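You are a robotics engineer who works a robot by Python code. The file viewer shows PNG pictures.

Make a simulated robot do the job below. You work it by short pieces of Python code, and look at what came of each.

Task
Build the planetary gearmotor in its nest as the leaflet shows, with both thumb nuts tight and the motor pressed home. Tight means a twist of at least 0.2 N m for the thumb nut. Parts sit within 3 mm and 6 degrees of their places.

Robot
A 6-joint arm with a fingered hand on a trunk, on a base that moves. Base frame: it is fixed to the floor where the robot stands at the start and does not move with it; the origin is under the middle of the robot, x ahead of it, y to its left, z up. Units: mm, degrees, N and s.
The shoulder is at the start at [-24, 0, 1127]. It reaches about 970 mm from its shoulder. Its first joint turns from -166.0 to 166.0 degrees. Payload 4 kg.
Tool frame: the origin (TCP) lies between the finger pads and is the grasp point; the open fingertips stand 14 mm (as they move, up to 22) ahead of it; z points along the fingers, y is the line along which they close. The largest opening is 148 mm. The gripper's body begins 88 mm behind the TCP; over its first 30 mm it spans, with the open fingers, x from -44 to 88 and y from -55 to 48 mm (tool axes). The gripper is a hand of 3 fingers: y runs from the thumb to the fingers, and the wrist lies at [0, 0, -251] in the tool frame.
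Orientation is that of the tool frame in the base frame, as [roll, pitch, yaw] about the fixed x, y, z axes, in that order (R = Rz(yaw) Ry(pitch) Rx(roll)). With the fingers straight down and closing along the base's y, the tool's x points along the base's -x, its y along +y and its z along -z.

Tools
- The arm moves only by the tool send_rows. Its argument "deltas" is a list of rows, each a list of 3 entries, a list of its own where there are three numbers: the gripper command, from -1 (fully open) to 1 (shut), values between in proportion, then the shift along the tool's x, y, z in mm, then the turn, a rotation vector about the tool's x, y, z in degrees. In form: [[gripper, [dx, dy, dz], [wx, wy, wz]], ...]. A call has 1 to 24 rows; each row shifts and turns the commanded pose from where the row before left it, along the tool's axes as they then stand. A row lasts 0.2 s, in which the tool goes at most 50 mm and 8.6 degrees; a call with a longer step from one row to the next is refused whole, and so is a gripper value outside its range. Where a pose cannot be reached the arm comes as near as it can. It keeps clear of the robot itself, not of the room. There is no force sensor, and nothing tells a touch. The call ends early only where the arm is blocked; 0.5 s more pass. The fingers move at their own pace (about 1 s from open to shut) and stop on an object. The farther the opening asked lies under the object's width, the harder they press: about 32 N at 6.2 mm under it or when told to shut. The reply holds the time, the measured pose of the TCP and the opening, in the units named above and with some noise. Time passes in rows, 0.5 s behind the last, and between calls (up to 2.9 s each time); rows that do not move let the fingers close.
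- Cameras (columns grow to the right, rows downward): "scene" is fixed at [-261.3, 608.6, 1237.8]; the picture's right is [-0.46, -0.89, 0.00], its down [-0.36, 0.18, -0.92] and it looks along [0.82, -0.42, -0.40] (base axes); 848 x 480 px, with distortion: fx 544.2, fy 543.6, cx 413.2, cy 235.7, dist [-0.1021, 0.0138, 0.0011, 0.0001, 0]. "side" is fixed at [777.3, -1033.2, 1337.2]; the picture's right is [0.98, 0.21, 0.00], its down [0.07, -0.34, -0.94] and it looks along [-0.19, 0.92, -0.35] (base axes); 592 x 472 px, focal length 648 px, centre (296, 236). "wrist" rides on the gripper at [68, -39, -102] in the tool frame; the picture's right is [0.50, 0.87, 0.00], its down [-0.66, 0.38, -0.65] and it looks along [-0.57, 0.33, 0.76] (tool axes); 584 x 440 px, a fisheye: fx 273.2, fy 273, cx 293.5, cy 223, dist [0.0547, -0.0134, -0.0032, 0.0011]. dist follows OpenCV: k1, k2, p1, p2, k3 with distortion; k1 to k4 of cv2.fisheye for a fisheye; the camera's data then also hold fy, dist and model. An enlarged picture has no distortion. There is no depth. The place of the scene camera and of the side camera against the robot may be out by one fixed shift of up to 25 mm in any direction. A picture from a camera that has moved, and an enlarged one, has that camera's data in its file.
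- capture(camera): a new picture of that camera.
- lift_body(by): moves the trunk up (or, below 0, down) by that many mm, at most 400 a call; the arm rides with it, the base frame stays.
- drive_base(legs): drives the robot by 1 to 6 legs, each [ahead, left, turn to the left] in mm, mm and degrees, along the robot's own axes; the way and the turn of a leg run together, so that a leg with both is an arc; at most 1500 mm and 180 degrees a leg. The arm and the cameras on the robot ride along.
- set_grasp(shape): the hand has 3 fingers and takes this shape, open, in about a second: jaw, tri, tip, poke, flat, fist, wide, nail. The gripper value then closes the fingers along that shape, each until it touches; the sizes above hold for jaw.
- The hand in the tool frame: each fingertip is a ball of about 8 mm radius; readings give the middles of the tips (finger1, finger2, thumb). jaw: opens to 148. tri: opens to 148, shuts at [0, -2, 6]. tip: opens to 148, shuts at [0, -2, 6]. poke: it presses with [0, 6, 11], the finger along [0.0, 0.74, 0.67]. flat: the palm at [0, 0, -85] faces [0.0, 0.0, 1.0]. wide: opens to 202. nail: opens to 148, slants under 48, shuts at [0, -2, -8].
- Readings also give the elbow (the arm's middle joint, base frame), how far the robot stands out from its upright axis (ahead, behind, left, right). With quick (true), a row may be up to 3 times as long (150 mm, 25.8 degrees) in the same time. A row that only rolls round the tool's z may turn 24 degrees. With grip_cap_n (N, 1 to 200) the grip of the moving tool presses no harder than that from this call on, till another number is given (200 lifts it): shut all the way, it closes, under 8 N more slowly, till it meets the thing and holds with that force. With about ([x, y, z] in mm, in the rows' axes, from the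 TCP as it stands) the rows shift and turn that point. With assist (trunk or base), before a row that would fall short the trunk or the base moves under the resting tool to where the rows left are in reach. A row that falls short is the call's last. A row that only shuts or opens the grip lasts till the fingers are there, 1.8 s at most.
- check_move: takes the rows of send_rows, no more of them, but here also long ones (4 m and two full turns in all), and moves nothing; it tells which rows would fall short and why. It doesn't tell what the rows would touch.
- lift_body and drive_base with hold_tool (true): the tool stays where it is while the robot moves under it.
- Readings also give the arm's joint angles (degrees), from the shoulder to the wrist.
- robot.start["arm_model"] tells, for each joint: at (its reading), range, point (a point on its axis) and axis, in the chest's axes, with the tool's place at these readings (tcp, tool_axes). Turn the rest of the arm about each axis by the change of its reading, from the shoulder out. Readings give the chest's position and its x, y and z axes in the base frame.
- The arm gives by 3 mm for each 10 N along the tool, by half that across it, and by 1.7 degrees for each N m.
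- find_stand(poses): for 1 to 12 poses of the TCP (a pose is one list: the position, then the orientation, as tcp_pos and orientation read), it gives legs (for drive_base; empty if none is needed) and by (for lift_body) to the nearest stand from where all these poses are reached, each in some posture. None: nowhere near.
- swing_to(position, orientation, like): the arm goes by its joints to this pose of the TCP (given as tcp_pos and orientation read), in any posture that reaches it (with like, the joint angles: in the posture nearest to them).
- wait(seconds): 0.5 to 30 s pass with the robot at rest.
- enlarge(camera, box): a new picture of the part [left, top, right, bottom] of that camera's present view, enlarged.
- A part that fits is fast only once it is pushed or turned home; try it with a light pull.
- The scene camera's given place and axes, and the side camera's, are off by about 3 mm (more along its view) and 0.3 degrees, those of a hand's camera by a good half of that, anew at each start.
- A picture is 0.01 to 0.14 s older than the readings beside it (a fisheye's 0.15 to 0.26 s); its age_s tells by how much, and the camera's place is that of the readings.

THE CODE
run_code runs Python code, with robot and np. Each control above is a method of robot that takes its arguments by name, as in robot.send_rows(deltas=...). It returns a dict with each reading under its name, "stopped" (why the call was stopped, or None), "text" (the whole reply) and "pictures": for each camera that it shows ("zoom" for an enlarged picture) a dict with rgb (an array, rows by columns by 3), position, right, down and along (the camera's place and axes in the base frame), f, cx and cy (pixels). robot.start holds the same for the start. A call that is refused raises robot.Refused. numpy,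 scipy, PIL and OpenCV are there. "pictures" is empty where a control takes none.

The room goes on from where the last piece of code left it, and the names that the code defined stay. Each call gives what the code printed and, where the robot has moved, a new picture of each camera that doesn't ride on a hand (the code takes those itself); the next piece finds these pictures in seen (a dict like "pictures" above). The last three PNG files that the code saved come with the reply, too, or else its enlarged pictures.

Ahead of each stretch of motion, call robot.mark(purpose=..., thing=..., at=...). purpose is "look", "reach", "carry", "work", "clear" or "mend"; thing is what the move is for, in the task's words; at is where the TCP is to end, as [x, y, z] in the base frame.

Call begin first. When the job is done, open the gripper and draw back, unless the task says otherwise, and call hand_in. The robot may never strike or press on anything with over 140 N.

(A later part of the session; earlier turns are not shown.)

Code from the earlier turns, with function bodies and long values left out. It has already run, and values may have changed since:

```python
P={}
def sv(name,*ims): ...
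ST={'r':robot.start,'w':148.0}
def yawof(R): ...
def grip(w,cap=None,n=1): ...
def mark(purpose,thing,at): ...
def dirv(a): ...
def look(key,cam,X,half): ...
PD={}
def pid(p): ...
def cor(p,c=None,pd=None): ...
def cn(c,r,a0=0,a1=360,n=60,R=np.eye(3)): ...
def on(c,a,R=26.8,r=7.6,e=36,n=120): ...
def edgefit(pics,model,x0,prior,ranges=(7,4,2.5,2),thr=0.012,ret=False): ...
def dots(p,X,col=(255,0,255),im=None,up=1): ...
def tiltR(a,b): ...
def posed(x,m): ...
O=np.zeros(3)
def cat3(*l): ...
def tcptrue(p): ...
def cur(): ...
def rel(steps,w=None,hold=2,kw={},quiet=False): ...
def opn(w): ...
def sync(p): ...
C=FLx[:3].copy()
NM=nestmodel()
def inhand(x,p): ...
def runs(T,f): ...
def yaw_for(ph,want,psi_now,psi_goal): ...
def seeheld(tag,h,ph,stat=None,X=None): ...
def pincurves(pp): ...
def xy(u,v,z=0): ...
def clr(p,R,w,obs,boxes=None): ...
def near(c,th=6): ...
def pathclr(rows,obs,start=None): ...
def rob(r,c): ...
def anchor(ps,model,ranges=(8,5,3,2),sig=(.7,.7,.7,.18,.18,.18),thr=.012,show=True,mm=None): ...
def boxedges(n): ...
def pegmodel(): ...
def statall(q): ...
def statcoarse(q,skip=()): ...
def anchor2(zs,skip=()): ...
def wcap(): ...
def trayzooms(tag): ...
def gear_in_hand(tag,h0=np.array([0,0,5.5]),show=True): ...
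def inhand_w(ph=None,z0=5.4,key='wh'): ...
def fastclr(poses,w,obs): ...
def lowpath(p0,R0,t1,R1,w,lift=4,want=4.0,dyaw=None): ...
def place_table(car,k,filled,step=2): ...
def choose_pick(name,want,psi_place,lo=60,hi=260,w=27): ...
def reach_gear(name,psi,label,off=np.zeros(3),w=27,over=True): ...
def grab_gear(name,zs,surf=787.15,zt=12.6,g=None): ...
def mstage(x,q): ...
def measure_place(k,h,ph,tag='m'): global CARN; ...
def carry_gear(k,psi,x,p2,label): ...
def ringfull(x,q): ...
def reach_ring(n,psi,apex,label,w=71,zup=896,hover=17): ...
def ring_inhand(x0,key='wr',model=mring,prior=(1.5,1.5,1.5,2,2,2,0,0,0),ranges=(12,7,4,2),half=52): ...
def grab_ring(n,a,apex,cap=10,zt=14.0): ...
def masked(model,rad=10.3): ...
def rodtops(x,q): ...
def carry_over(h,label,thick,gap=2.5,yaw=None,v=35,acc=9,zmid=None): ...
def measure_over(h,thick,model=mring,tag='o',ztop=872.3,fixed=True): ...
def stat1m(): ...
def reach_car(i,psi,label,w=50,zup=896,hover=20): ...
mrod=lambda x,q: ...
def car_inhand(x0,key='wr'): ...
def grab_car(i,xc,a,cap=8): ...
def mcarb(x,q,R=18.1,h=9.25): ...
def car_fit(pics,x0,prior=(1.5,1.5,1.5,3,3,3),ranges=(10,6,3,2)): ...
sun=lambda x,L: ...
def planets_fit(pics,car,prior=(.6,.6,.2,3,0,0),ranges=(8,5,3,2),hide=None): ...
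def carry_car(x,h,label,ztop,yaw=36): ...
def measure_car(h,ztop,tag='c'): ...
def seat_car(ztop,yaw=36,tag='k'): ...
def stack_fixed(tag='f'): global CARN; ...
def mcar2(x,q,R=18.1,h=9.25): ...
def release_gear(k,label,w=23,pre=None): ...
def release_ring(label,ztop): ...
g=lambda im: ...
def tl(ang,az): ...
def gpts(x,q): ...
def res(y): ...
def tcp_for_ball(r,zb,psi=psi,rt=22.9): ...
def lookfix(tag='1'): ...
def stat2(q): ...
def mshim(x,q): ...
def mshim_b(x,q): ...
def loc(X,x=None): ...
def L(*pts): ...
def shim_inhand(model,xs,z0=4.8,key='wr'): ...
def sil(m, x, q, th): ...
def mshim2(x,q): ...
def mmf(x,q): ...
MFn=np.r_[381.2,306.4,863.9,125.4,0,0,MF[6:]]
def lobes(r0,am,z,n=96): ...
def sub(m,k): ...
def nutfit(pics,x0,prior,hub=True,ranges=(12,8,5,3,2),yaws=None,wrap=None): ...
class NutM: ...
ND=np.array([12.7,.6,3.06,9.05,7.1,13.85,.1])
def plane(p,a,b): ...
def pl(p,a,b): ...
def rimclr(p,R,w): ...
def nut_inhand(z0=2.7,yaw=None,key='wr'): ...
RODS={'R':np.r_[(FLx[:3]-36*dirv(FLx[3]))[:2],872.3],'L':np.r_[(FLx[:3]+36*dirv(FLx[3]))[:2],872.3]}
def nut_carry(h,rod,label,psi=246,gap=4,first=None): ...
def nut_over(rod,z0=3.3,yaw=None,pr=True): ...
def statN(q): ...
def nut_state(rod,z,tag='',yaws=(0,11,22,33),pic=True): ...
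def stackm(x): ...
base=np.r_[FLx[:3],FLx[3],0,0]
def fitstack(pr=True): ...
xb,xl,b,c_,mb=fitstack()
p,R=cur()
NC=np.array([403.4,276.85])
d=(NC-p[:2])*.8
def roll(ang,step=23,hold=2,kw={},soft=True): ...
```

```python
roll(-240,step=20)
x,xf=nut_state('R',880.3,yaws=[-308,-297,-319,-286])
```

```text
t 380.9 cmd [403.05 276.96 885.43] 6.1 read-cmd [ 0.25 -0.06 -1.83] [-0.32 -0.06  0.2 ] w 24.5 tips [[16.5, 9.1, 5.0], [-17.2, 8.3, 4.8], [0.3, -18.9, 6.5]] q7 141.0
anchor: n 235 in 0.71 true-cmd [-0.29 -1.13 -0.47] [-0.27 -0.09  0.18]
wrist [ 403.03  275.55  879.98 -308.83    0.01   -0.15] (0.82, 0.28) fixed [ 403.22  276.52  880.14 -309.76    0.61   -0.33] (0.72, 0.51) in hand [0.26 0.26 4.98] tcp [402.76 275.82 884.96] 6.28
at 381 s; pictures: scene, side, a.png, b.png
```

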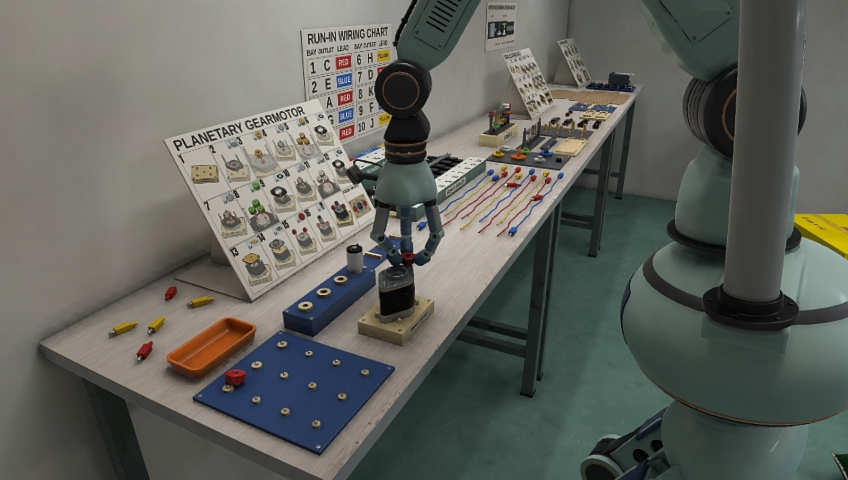

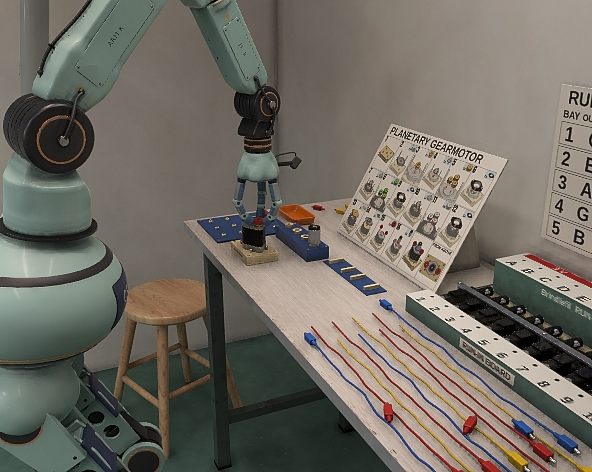

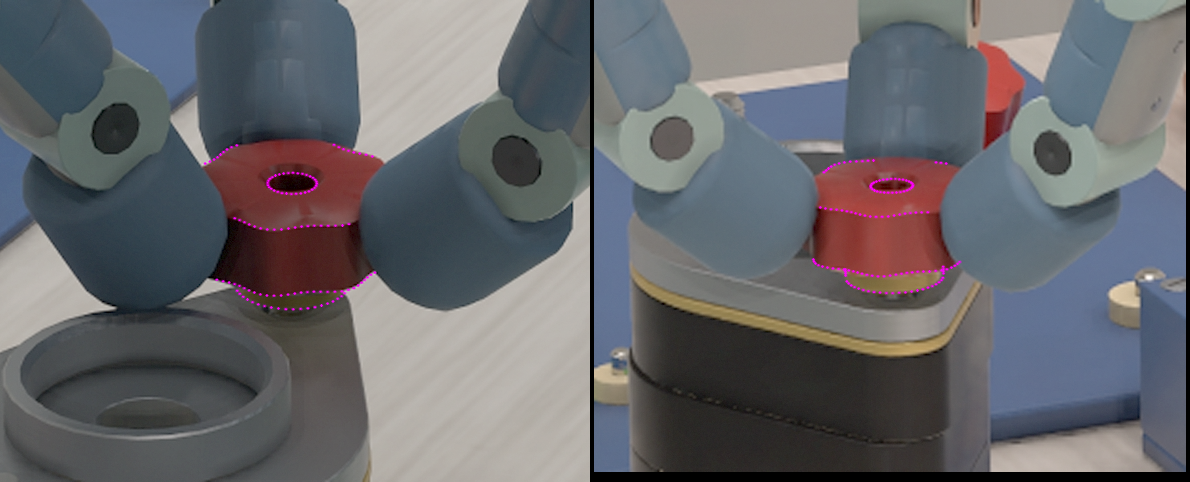

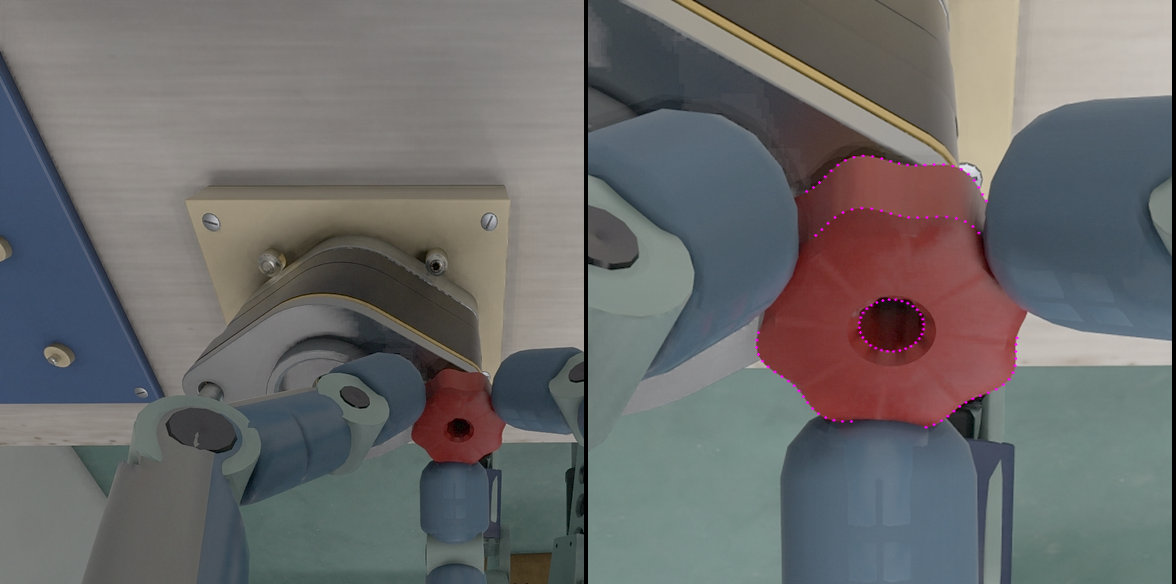

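```python
def rewind(ang,pre=0,up=2.5,down=2.5,dxy=(0,0),w=33,lead=True):
    st=[]
    if pre: st+=[(0,0,0,pre/2,0)]*2+[(0,0,0,0,0)]
    n=int(np.ceil(abs(ang)/23.5))+1;wv=np.ones(n);wv[0]=wv[-1]=.5;wv=wv/wv.sum()*ang
    st+=[(0,0,0,0,w),(0,0,up*.5,0,w),(0,0,up*.5,3,w)]+[(0,0,0,float(a)*(ang-6)/ang,w) for a in wv]+[(dxy[0]/2,dxy[1]/2,-down*.5,3,w),(dxy[0]/2,dxy[1]/2,-down*.5,0,w)]
    rel(st,hold=2);ST['held']=0
rewind(335,pre=-26)
x,xf=nut_state('R',880.0)
```

```text
t 387.8 cmd [403.05 276.96 885.43] 315.1 read-cmd [ 0.55  0.14 -1.43] [-0.04 -0.57 -0.2 ] w 33.2 tips [[20.1, 11.5, 5.1], [-21.2, 12.1, 5.6], [-0.1, -24.1, 6.8]] q7 -167.7
anchor: n 210 in 0.58 true-cmd [-0.19 -0.53 -0.83] [ 0.02 -0.38  0.11]
wrist [402.34 275.65 879.18  24.98   0.31  -0.02] (0.87, 0.27) fixed [402.82 276.36 879.96  22.75   0.21  -0.55] (0.54, 0.44) in hand [0.19 0.92 5.42] tcp [402.86 276.43 884.6 ] 315.21
at 388 s; pictures: scene, side, a.png, b.png
```

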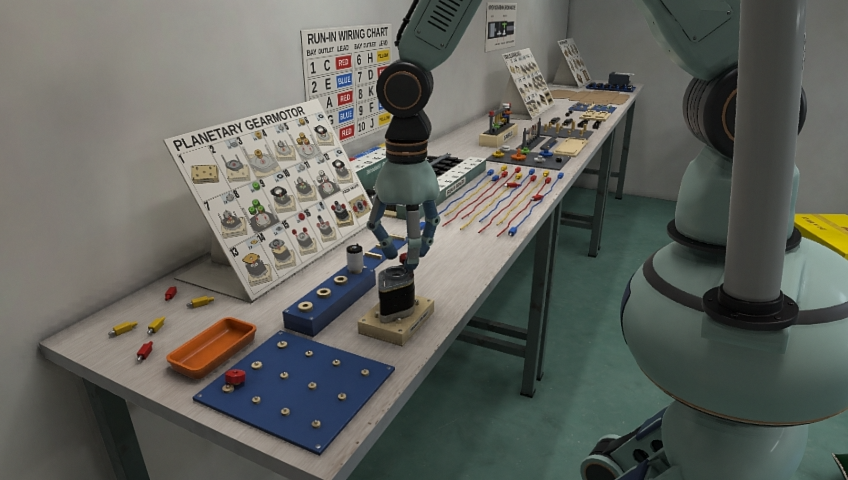

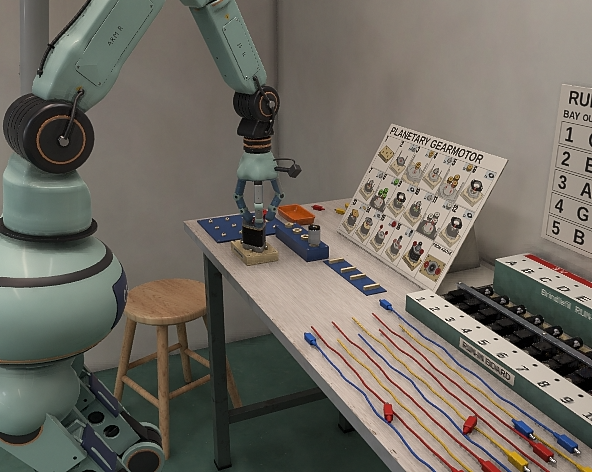

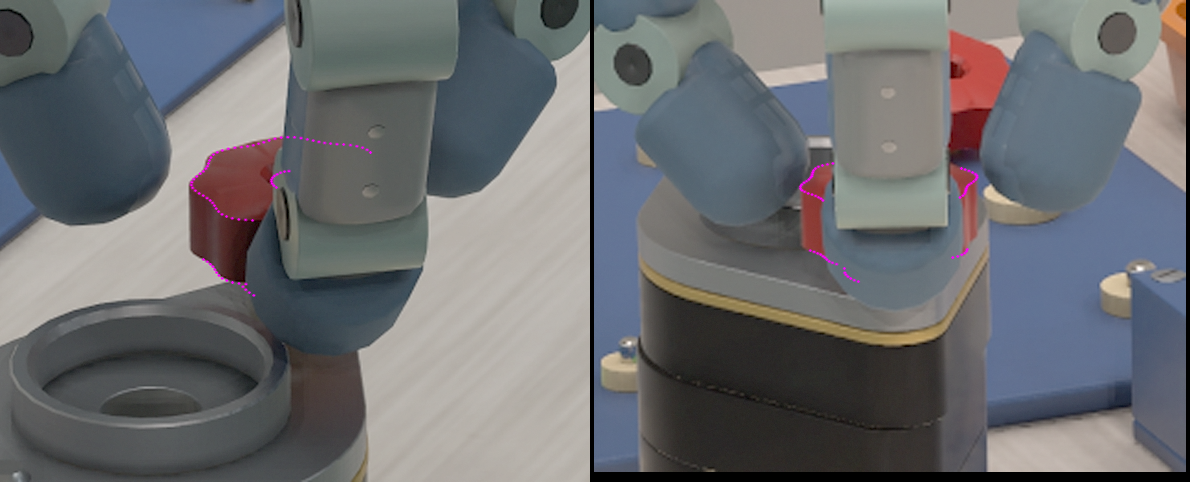

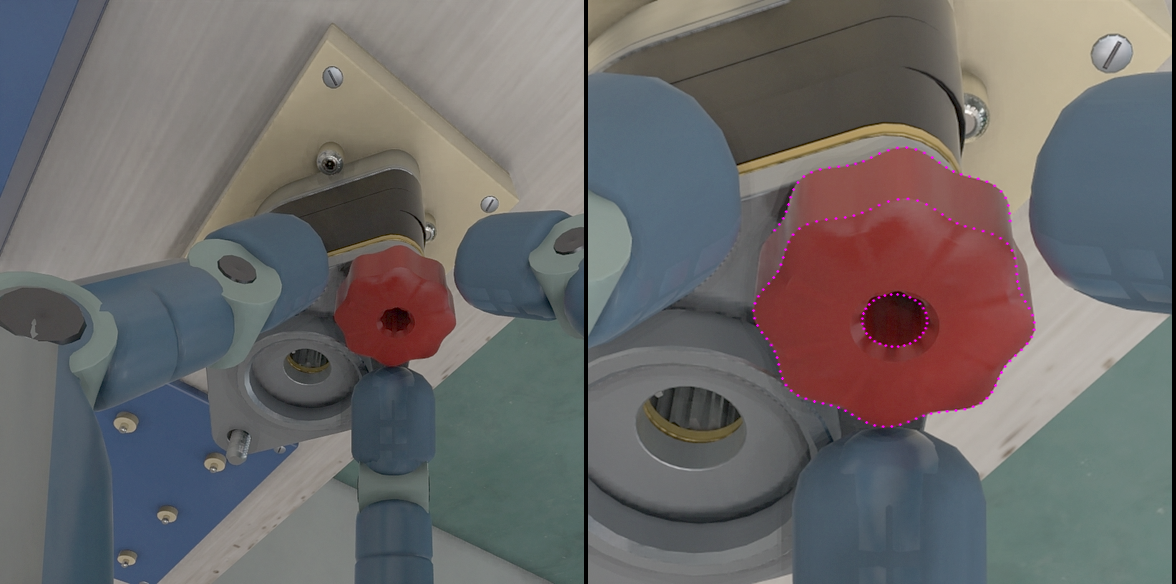

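```python
def fitstack(pr=True):
    global base
    b=look('sb2','scene',[*C[:2],840],62);c_=look('db2','side',[*C[:2],840],66)
    def mt(x,q):
        m=posed(x,cat3(on(O,0,26.7,7.7)));key=q['cam']
        if key not in mt.k: mt.k[key]=(((q['position']-m[0])[:,:2]*m[1][:,:2]).sum(1)>0)|(np.linalg.norm(m[0][:,:2]-x[:2],axis=1)>30)&np.all([np.linalg.norm(m[0][:,:2]-RODS[k][:2],axis=1)>30 for k in NUTS],0)
        return cat3(sub(m,mt.k[key]),posed(x,cat3(cn([0,0,5.7],17,n=40))))
    mt.k={}
    xb,s=edgefit([b,c_],masked(mt),MFn[:6],[1.5,1.5,1,2,1,1],ranges=(8,5,3,2))
    def mb(x,q):
        m=posed(x,cat3(on(O,0,26.8,7.6)));key=q['cam']
        if key not in mb.k: mb.k[key]=((q['position']-m[0])[:,:2]*m[1][:,:2]).sum(1)>0
        m=sub(m,mb.k[key]);return cat3(m,(m[0]-tiltR(x[4],x[5])[:,2]*13.8,m[1],m[2]))
    mb.k={}
    xl,s2=edgefit([b,c_],mb,base,[1.5,1.5,.5,2,.5,.5],ranges=(8,5,3,2))
    if pr: print('top flange',xb,s,'base flange',xl,s2)
    MFn[[0,1,3]]=xb[[0,1,3]];base[[0,1,3]]=xl[[0,1,3]]
    return xb,xl,b,c_,mb
NUTS=['R']
def nut_state(rod,z,tag='',yaws=(0,11,22,33),pic=True):
    ST['true']=cur();fitstack()
    wcap();a=look('wa','wrist',[*C[:2],835],80);anchor(a,statN,ranges=(10,6,3,2));ST['true']=t,R=tcptrue(a)
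    c0=np.r_[RODS[rod][:2],z];aw=look('wr','wrist',c0-[0,0,3],27);b=look('sb','scene',c0-[0,0,8],30);c_=look('db','side',c0-[0,0,8],34)
    x,s,m=nutfit([aw],np.r_[c0,0,0,0,ND],[.7,.7,.5,10,1,1]+[0]*7,hub=False,ranges=(16,10,6,4,3),yaws=yaws,wrap=lambda m:masked(m,rad=9.6))
    xf,sf,mf=nutfit([b,c_],x,[.7,.7,1,2,1,1]+[0]*7,hub=True,ranges=(7,5,3,2),wrap=lambda m:masked(m,rad=9.8))
    print('wrist',x[:6],s,'fixed',xf[:6],sf,'in hand',inhand(x,aw)[0],'tcp',t,round(yawof(R),2))
    if pic:
        sv('a.png',dots(b,mf(xf,cor(b))[0],im=g(b['rgb']))[:,130:720],dots(c_,mf(xf,cor(c_))[0],im=g(c_['rgb'])))
        sv('b.png',g(a['rgb']),dots(aw,m(x,cor(aw))[0],im=g(aw['rgb'])))
    return x,xf
RODS['R'][:2]=[402.9,276.4]
x,xf=nut_state('R',880.0,yaws=[24],pic=False)
rel([(0,0,0,0,28)],hold=0,quiet=True);grip(0,cap=5);ST['held']=25
roll(-335,step=23)
x,xf=nut_state('R',879.1,yaws=[-311,-300,-322,-289])
```

```text
top flange [382.73 306.71 863.9  125.02   0.93  -0.67] (0.73, 0.29) base flange [382.22 305.84 816.99 124.58   0.34  -0.38] (0.86, 0.41)
anchor: n 209 in 0.67 true-cmd [ 0.38 -0.18 -0.11] [-0.02 -0.28 -0.1 ]
wrist [402.89 276.   879.88  24.74   0.28   0.05] (0.85, 0.25) fixed [402.8  276.43 880.02  23.6    0.17  -0.73] (0.54, 0.5) in hand [0.17 0.93 5.45] tcp [403.43 276.78 885.33] 315.01
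t 389.1 cmd [403.05 276.96 885.43] 315.1 read-cmd [ 0.25 -0.06 -1.53] [-0.04 -0.57 -0.2 ] w 29.5 tips [[17.7, 10.6, 4.2], [-17.3, 9.8, 4.5], [0.4, -18.6, 4.7]] q7 -167.7
t 393.2 cmd [403.05 276.96 885.43] 340.1 read-cmd [-1.55 -0.36 -0.33] [-0.14 -0.3  -0.  ] w 29.6 tips [[16.7, 9.8, 3.8], [-17.1, 9.6, 5.7], [-0.7, -20.0, 4.2]] q7 167.3
top flange [384.44 305.58 863.47 123.8   -0.29  -1.65] (0.67, 0.44) base flange [382.23 305.84 816.94 124.25   0.13  -0.3 ] (0.82, 0.27)
anchor: n 211 in 0.65 true-cmd [-1.21 -0.37 -1.64] [-0.16 -0.18 -0.05]
wrist [ 402.21  276.12  877.37 -304.47    0.15   -0.  ] (0.85, 0.26) fixed [ 401.97  276.62  877.28 -301.61    5.84    1.98] (0.44, 0.51) in hand [0.52 0.27 6.42] tcp [401.84 276.58 883.79] 340.05
at 393 s; pictures: scene, side, a.png, b.png
```

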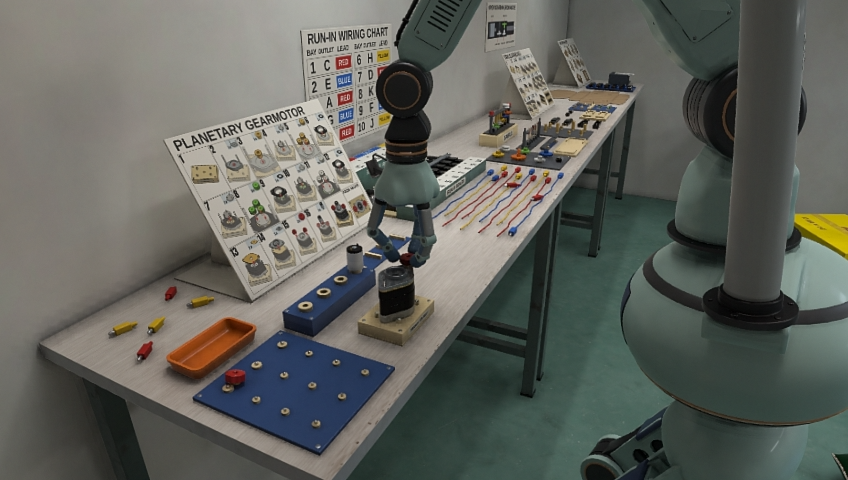

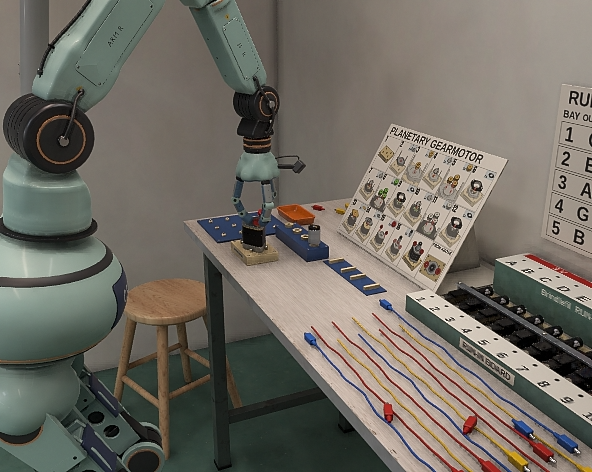

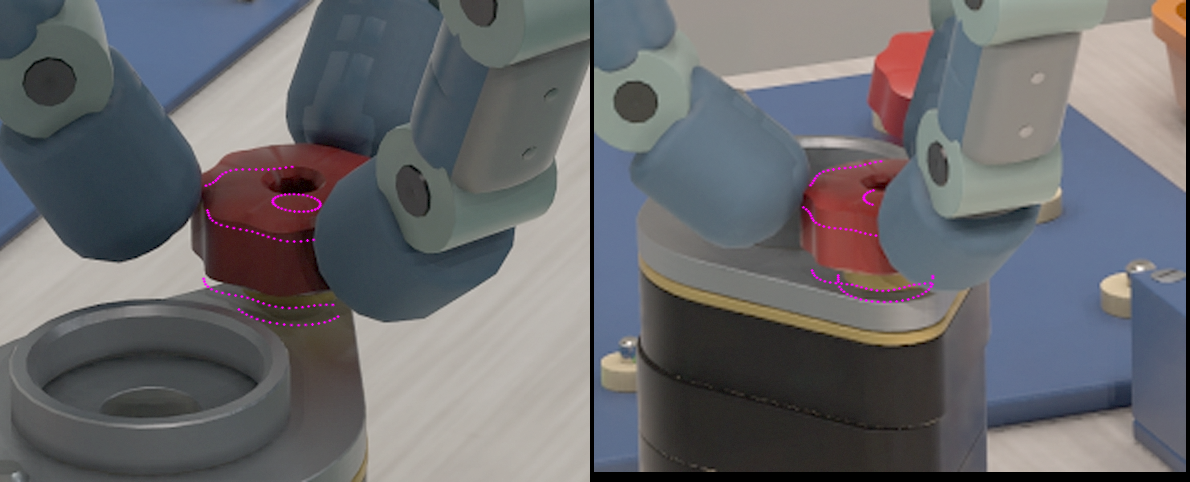

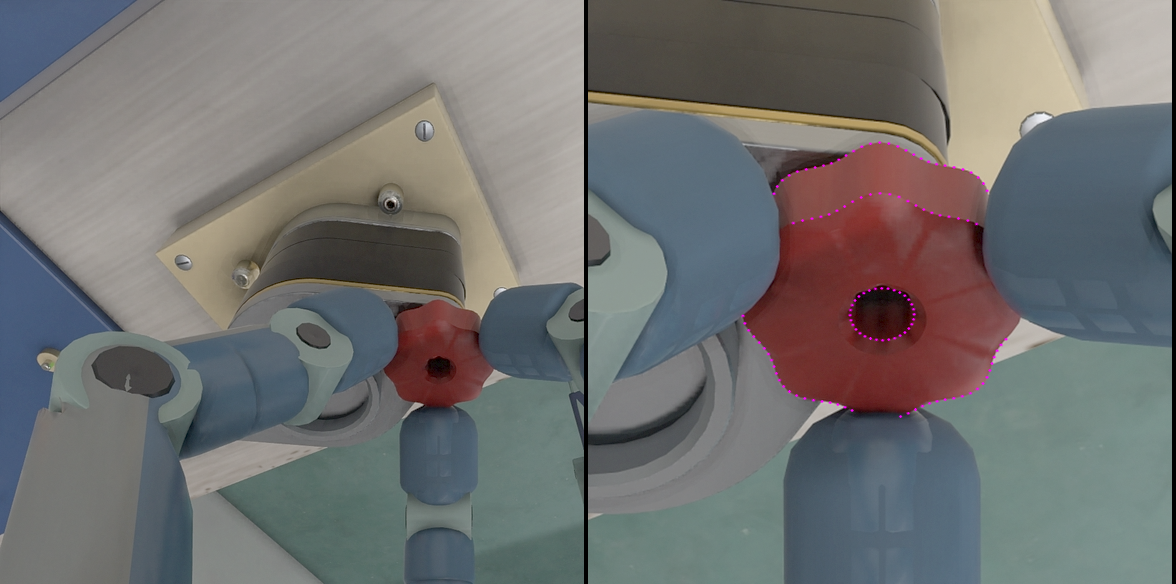

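```python
def fitstack(pr=True):
    b=look('sb2','scene',[*C[:2],840],62);c_=look('db2','side',[*C[:2],840],66)
    def mb(x,q):
        m=posed(x,cat3(on(O,0,26.8,7.6)));key=q['cam']
        if key not in mb.k: mb.k[key]=((q['position']-m[0])[:,:2]*m[1][:,:2]).sum(1)>0
        m=sub(m,mb.k[key]);return cat3(m,(m[0]-tiltR(x[4],x[5])[:,2]*13.8,m[1],m[2]))
    mb.k={}
    xl,s2=edgefit([b,c_],mb,base,[1.5,1.5,.5,2,.5,.5],ranges=(8,5,3,2))
    def mt(x,q):
        m=posed(x,cat3(on(O,0,26.7,7.7)));key=q['cam']
        if key not in mt.k: mt.k[key]=(((q['position']-m[0])[:,:2]*m[1][:,:2]).sum(1)>0)&np.all([np.linalg.norm(m[0][:,:2]-RODS[k][:2],axis=1)>(0 if key=='scene' and k=='R' else 9) for k in NUTS],0)
        m=sub(m,mt.k[key]);return cat3(m,(m[0]-tiltR(x[4],x[5])[:,2]*5.0,m[1],m[2]),posed(x,cat3(cn([0,0,5.7],17,n=40))))
    mt.k={}
    x0=np.r_[xl[:2]+[.4,.6],863.9,xl[3]+.3,0,0]
    xb,s=edgefit([b,c_],masked(mt),x0,[.4,.4,.3,.5,.3,.3],ranges=(5,3,2))
    if pr: print('top flange',xb,s,'base flange',xl,s2)
    MFn[[0,1,3]]=xb[[0,1,3]];base[[0,1,3]]=xl[[0,1,3]]
    for k,sg in(('R',-1),('L',1)): RODS[k][:2]=(xl[:3]+sg*36*dirv(xl[3]))[:2]
    return xb,xl,b,c_,mb
def statN(q): return cat3(NM,NM,posed(MFn,cat3(on(O,0,26.7,7.7,n=60),cn([0,0,5.7],17,n=20))))
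def nut_state(rod,z,tag='',yaws=(0,11,22,33),pic=True):
    ST['true']=cur();fitstack()
    wcap();a=look('wa','wrist',[*C[:2],835],80);PD.pop(pid(a),None);anchor(a,statN,ranges=(8,5,3,2));ST['true']=t,R=tcptrue(a)
    c0=np.r_[RODS[rod][:2]+[.3,.3],z];aw=look('wr','wrist',c0-[0,0,3],27);b=look('sb','scene',c0-[0,0,8],30);c_=look('db','side',c0-[0,0,8],34)
    x,s,m=nutfit([aw],np.r_[c0,0,0,0,ND],[.7,.7,.5,10,1,1]+[0]*7,hub=False,ranges=(16,10,6,4,3),yaws=yaws,wrap=lambda m:masked(m,rad=9.6))
    xf,sf,mf=nutfit([b,c_],np.r_[c0,x[3],0,0,ND],[.7,.7,.7,2,.5,.5]+[0]*7,hub=True,ranges=(7,5,3,2),wrap=lambda m:masked(m,rad=9.8))
    print('wrist',x[:6],s,'fixed',xf[:6],sf,'in hand',inhand(x,aw)[0],'tcp',t,round(yawof(R),2))
    if pic:
        sv('a.png',dots(b,mf(xf,cor(b))[0],im=g(b['rgb']))[:,130:720],dots(c_,mf(xf,cor(c_))[0],im=g(c_['rgb'])))
        sv('b.png',dots(a,statN(cor(a))[0],im=g(a['rgb'])),dots(aw,m(x,cor(aw))[0],im=g(aw['rgb'])))
    return x,xf
x,xf=nut_state('R',879.2,yaws=[-305])
```

```text
top flange [384.43 305.21 863.3  123.24  -0.94  -1.26] (0.77, 0.27) base flange [382.24 305.8  816.94 124.24   0.11  -0.3 ] (0.87, 0.26)
anchor: n 280 in 0.68 true-cmd [-1.22 -0.12 -1.09] [-0.3  -0.2  -0.08]
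wrist [ 402.23  276.36  877.95 -304.53   -0.06   -0.06] (0.8, 0.25) fixed [ 402.81  276.41  879.14 -305.09    0.41   -0.27] (0.66, 0.43) in hand [0.54 0.26 6.39] tcp [401.83 276.84 884.34] 340.02
at 393 s; pictures: a.png, b.png
```

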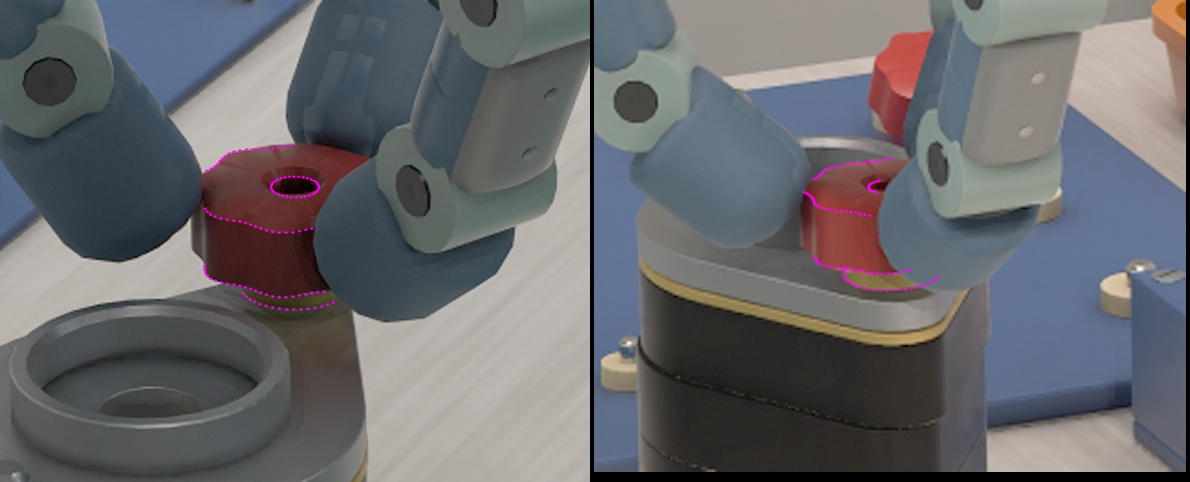

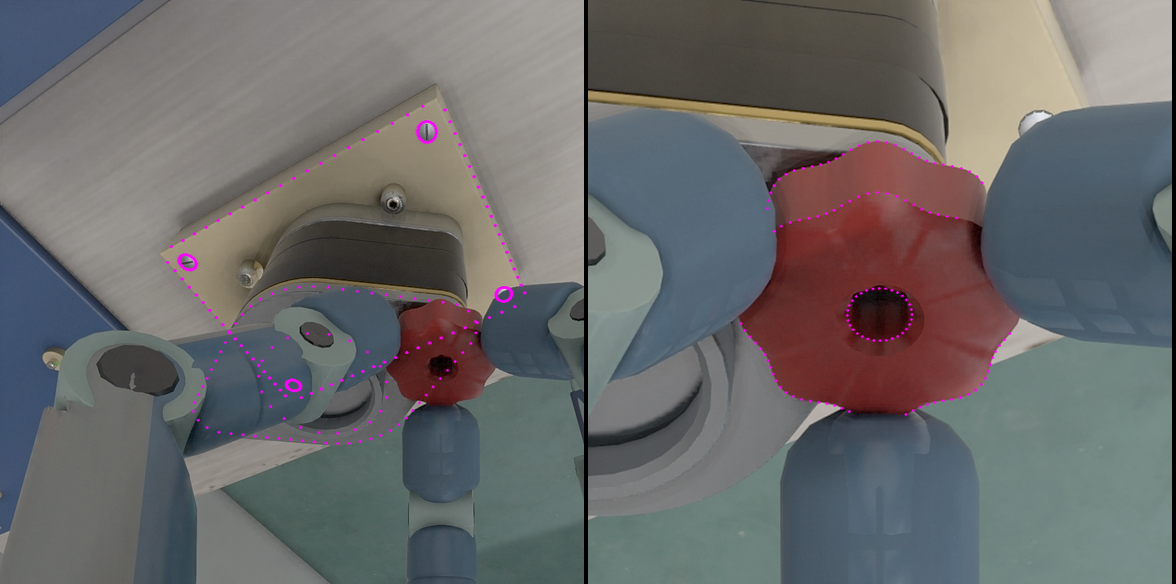

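```python
xb,xl,b,c_,mb=fitstack()
xr=np.r_[xl[:2]+[.3,.6],863.9,xl[3]+.3,0,0]
sv('a.png',dots(b,np.r_[stackm(xb),mb(xl,cor(b))[0]],im=g(b['rgb']))[:,130:720],dots(c_,np.r_[stackm(xb),mb(xl,cor(c_))[0]],im=g(c_['rgb'])))
sv('b.png',dots(b,stackm(xr),im=g(b['rgb']))[:,130:720],dots(c_,stackm(xr),im=g(c_['rgb'])))
```

```text
top flange [384.4  305.29 863.35 123.41  -0.8   -1.38] (0.77, 0.27) base flange [382.28 305.79 816.93 124.22   0.08  -0.34] (0.85, 0.34)
at 393 s; pictures: a.png, b.png
```

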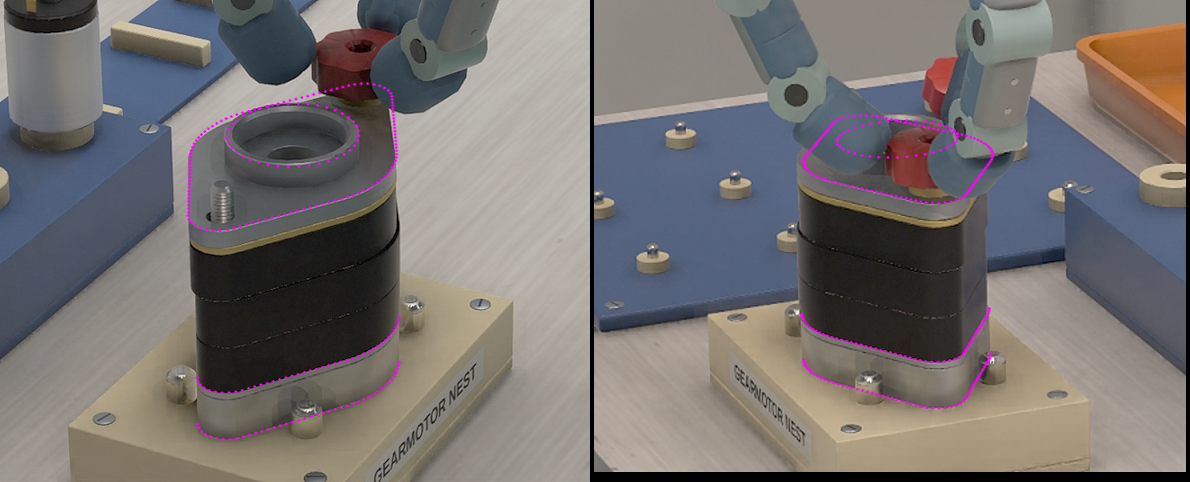

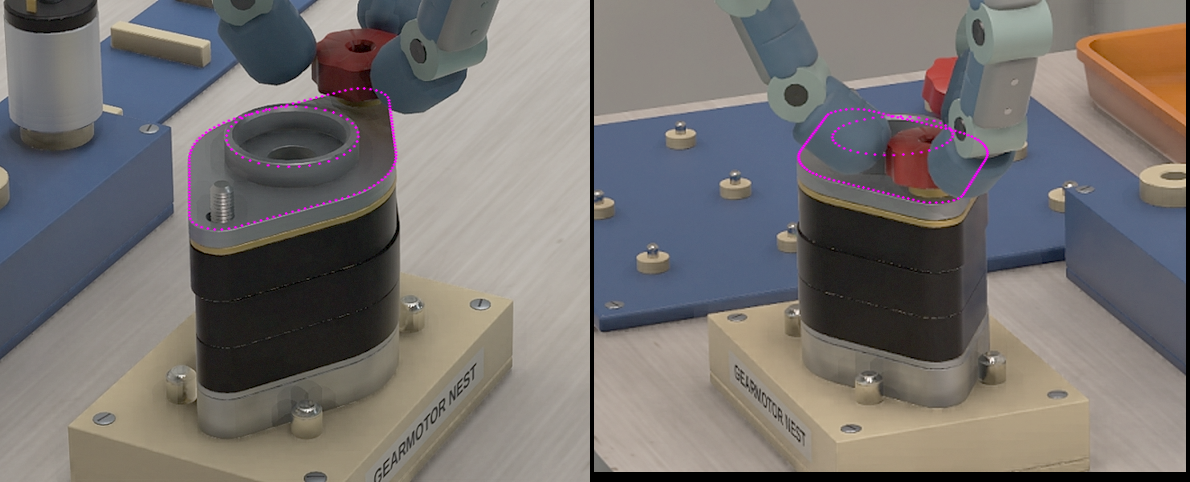

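```python
def fitstack(pr=True):
    b=look('sb2','scene',[*C[:2],840],62);c_=look('db2','side',[*C[:2],840],66)
    def mb(x,q):
        m=posed(x,cat3(on(O,0,26.8,7.6)));key=q['cam']
        if key not in mb.k: mb.k[key]=((q['position']-m[0])[:,:2]*m[1][:,:2]).sum(1)>0
        m=sub(m,mb.k[key]);return cat3(m,(m[0]-tiltR(x[4],x[5])[:,2]*13.8,m[1],m[2]))
    mb.k={}
    xl,s2=edgefit([b,c_],mb,base,[1.5,1.5,.5,2,.5,.5],ranges=(8,5,3,2))
    if pr: print('base flange',xl,s2)
    MFn[[0,1,3]]=xl[[0,1,3]]+[.3,.6,.3];base[[0,1,3]]=xl[[0,1,3]]
    for k,sg in(('R',-1),('L',1)): RODS[k][:2]=(xl[:3]+sg*36*dirv(xl[3]))[:2]
    return xl,b,c_,mb
rewind(335,up=2.3,down=3.3)
x,xf=nut_state('R',879.1,yaws=[-305])
```

```text
t 398.3 cmd [403.05 276.96 884.43] 315.1 read-cmd [-1.35 -0.36  0.27] [-0.32 -0.14 -0.  ] w 32.6 tips [[21.1, 12.3, 5.5], [-20.7, 12.0, 7.4], [0.2, -24.9, 5.6]] q7 -168.2
base flange [382.22 305.81 816.96 124.23   0.12  -0.29] (0.86, 0.28)
anchor: n 282 in 0.69 true-cmd [-0.25 -0.2   0.84] [-0.27 -0.    0.04]
wrist [ 402.78  275.98  879.23 -304.51    0.22    0.01] (0.9, 0.25) fixed [ 402.76  276.47  879.09 -304.76    0.23   -0.2 ] (0.6, 0.46) in hand [0.56 0.52 6.05] tcp [402.8  276.76 885.28] 315.15
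at 398 s; pictures: scene, side, a.png, b.png
```

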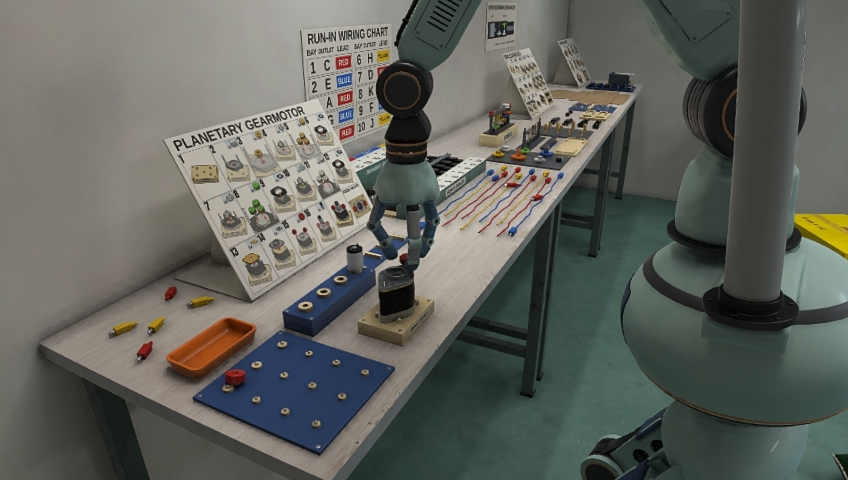

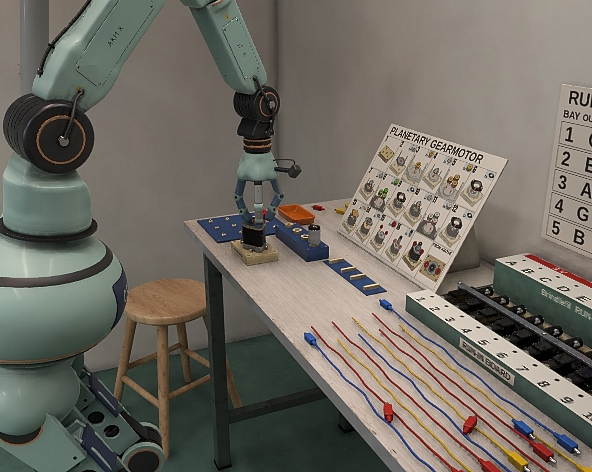

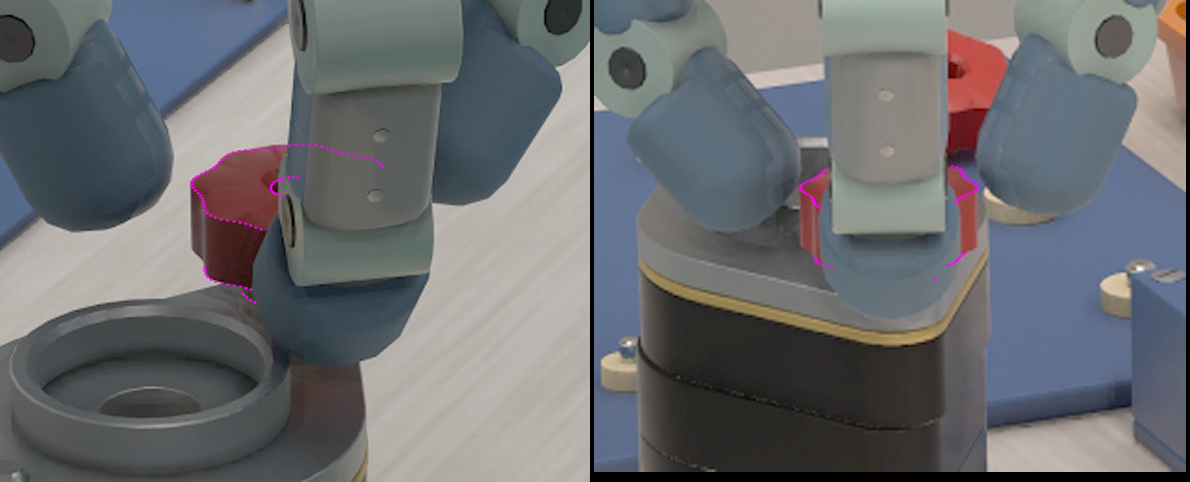

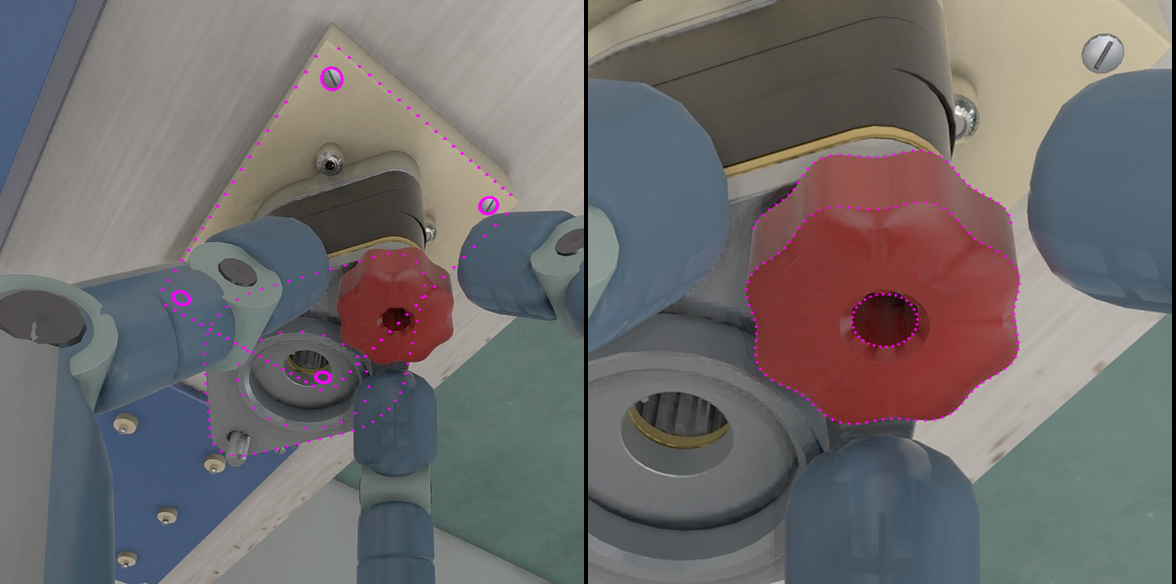

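```python
rel([(0,-.2,-.9,0,28)],hold=0,quiet=True);grip(0,cap=5);ST['held']=25
roll(-335,step=23)
x,xf=nut_state('R',878.2,yaws=[-277,-266,-288,-255])
```

```text
t 400.1 cmd [403.05 276.76 883.53] 315.1 read-cmd [-0.75 -0.46  0.37] [-0.32 -0.14 -0.1 ] w 24.6 tips [[16.7, 9.5, 5.1], [-17.0, 10.1, 5.3], [0.4, -18.8, 5.4]] q7 -168.2
t 404.1 cmd [403.05 276.76 883.53] 340.1 read-cmd [-0.45  0.94  0.77] [ 0.06 -0.05 -0.1 ] w 23.9 tips [[15.7, 10.4, 6.8], [-16.8, 9.4, 5.0], [0.1, -18.7, 5.2]] q7 166.6
base flange [382.28 305.92 816.99 124.21   0.32  -0.21] (0.84, 0.26)
anchor: n 277 in 0.76 true-cmd [-0.4   0.12  0.21] [-0.01 -0.14 -0.19]
wrist [ 402.6   275.79  878.27 -276.04   -0.04   -0.09] (0.83, 0.29) fixed [ 402.93  276.34  878.2  -276.28    0.56   -0.35] (0.66, 0.49) in hand [0.35 1.02 5.47] tcp [402.65 276.88 883.74] 339.91
at 404 s; pictures: scene, side, a.png, b.png
```

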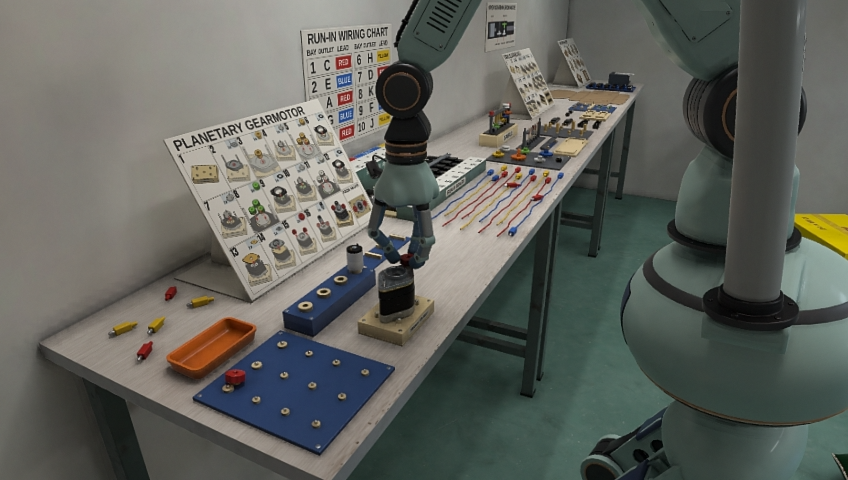

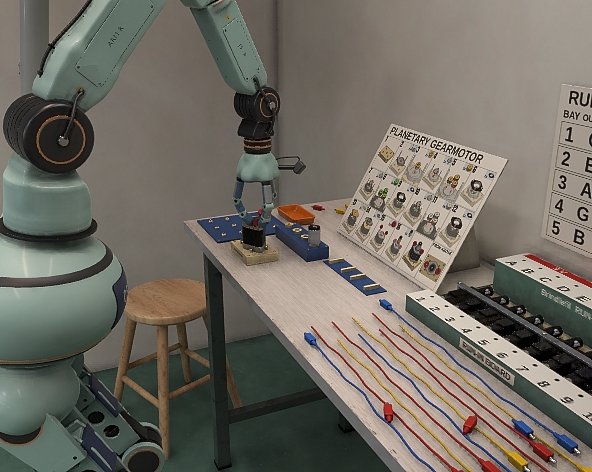

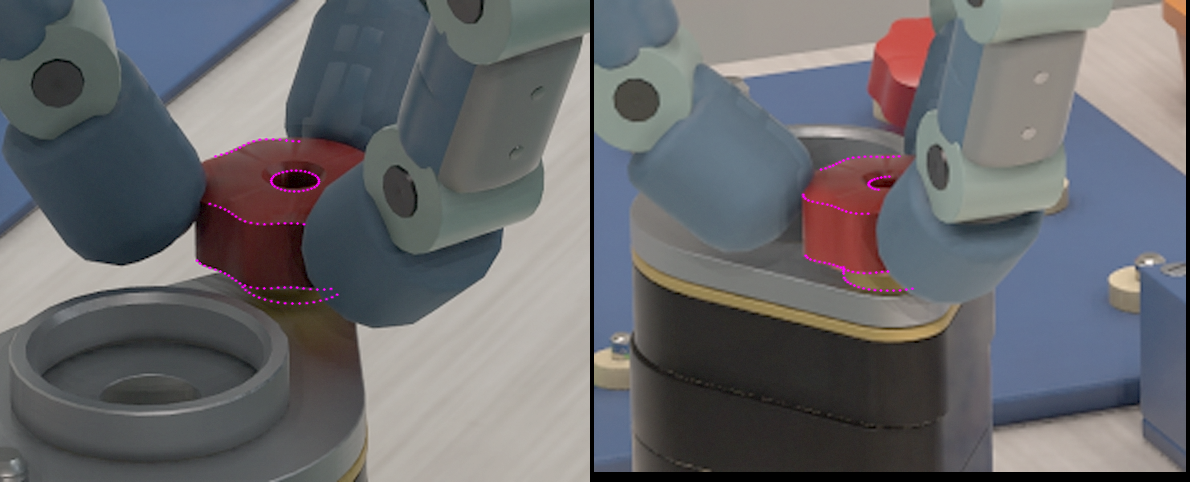

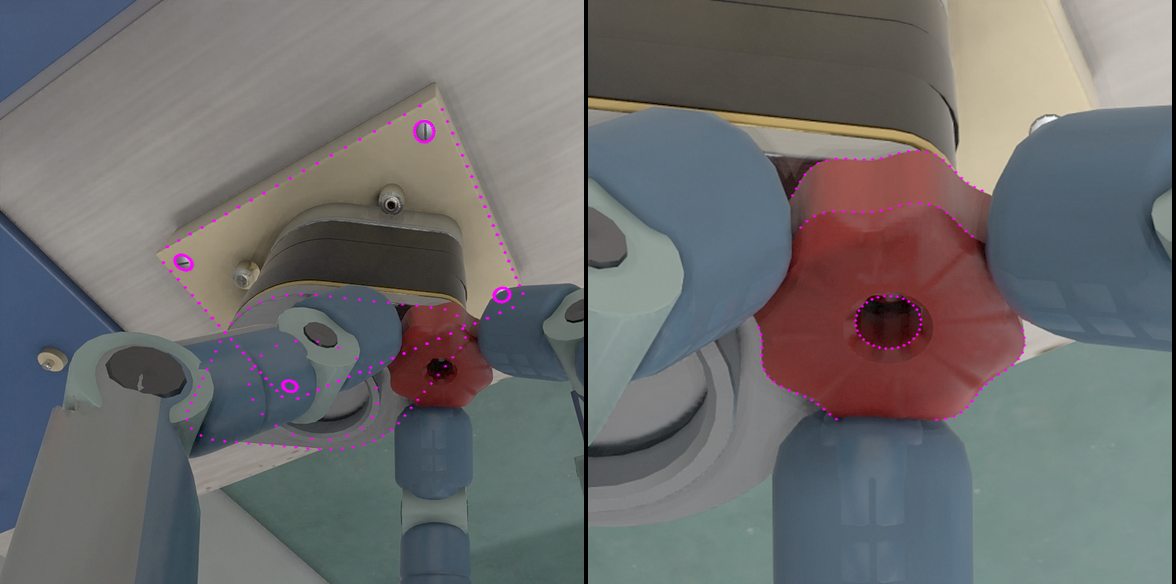

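```python
rewind(335,up=3.6,down=3.6)
x,xf=nut_state('R',878.2,yaws=[-276],pic=False)
t,R=ST['true'];dz=float(np.clip(884.0-t[2],-1.2,0));print(dz)
assert np.linalg.norm(x[:2]-t[:2])<1.6 and abs(t[2]-884.3)<1.5
rel([(0,0,dz,0,28)],hold=0,quiet=True);grip(0,cap=5);ST['held']=25
roll(-79,step=20)
x,xf=nut_state('R',878.0,yaws=[-353,-342,-331,-320])
```

```text
t 409.5 cmd [403.05 276.76 883.53] 315.1 read-cmd [-0.25 -0.26 -0.23] [-0.04 -0.14 -0.3 ] w 33.5 tips [[20.8, 12.7, 5.8], [-21.0, 11.6, 6.2], [-0.4, -24.2, 6.2]] q7 -168.4
base flange [382.33 305.87 816.97 124.17   0.21  -0.19] (0.84, 0.3)
anchor: n 285 in 0.72 true-cmd [ 0.48 -0.48  0.25] [-0.06 -0.09 -0.18]
wrist [ 402.75  275.88  878.54 -276.24    0.27   -0.18] (0.84, 0.24) fixed [ 402.86  276.28  878.15 -276.59    0.14   -0.58] (0.57, 0.54) in hand [-0.25  0.81  5.24] tcp [403.53 276.28 883.78] 314.92
0.0
t 410.8 cmd [403.05 276.76 883.53] 315.1 read-cmd [-0.55 -0.36 -0.23] [-0.04 -0.14 -0.3 ] w 29.0 tips [[15.7, 9.8, 5.4], [-17.0, 10.1, 5.5], [0.1, -18.7, 5.2]] q7 -168.3
t 412.3 cmd [403.05 276.76 883.53] 236.1 read-cmd [-0.55 -0.66 -0.53] [-0.06 -0.05 -0.2 ] w 29.0 tips [[17.3, 9.6, 4.1], [-17.3, 10.1, 3.5], [0.1, -18.7, 5.2]] q7 -89.3
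base flange [382.26 305.91 816.99 124.3    0.13   0.05] (0.79, 0.28)
anchor: n 317 in 0.65 true-cmd [ 0.54 -0.69 -0.11] [ 0.08 -0.13 -0.01]
wrist [ 403.07  276.31  878.21 -349.84    0.1     0.03] (0.85, 0.3) fixed [ 403.22  276.39  878.03 -350.55    0.31   -0.04] (0.62, 0.53) in hand [0.13 0.54 5.21] tcp [403.59 276.07 883.42] 236.09
at 412 s; pictures: scene, side, a.png, b.png
```

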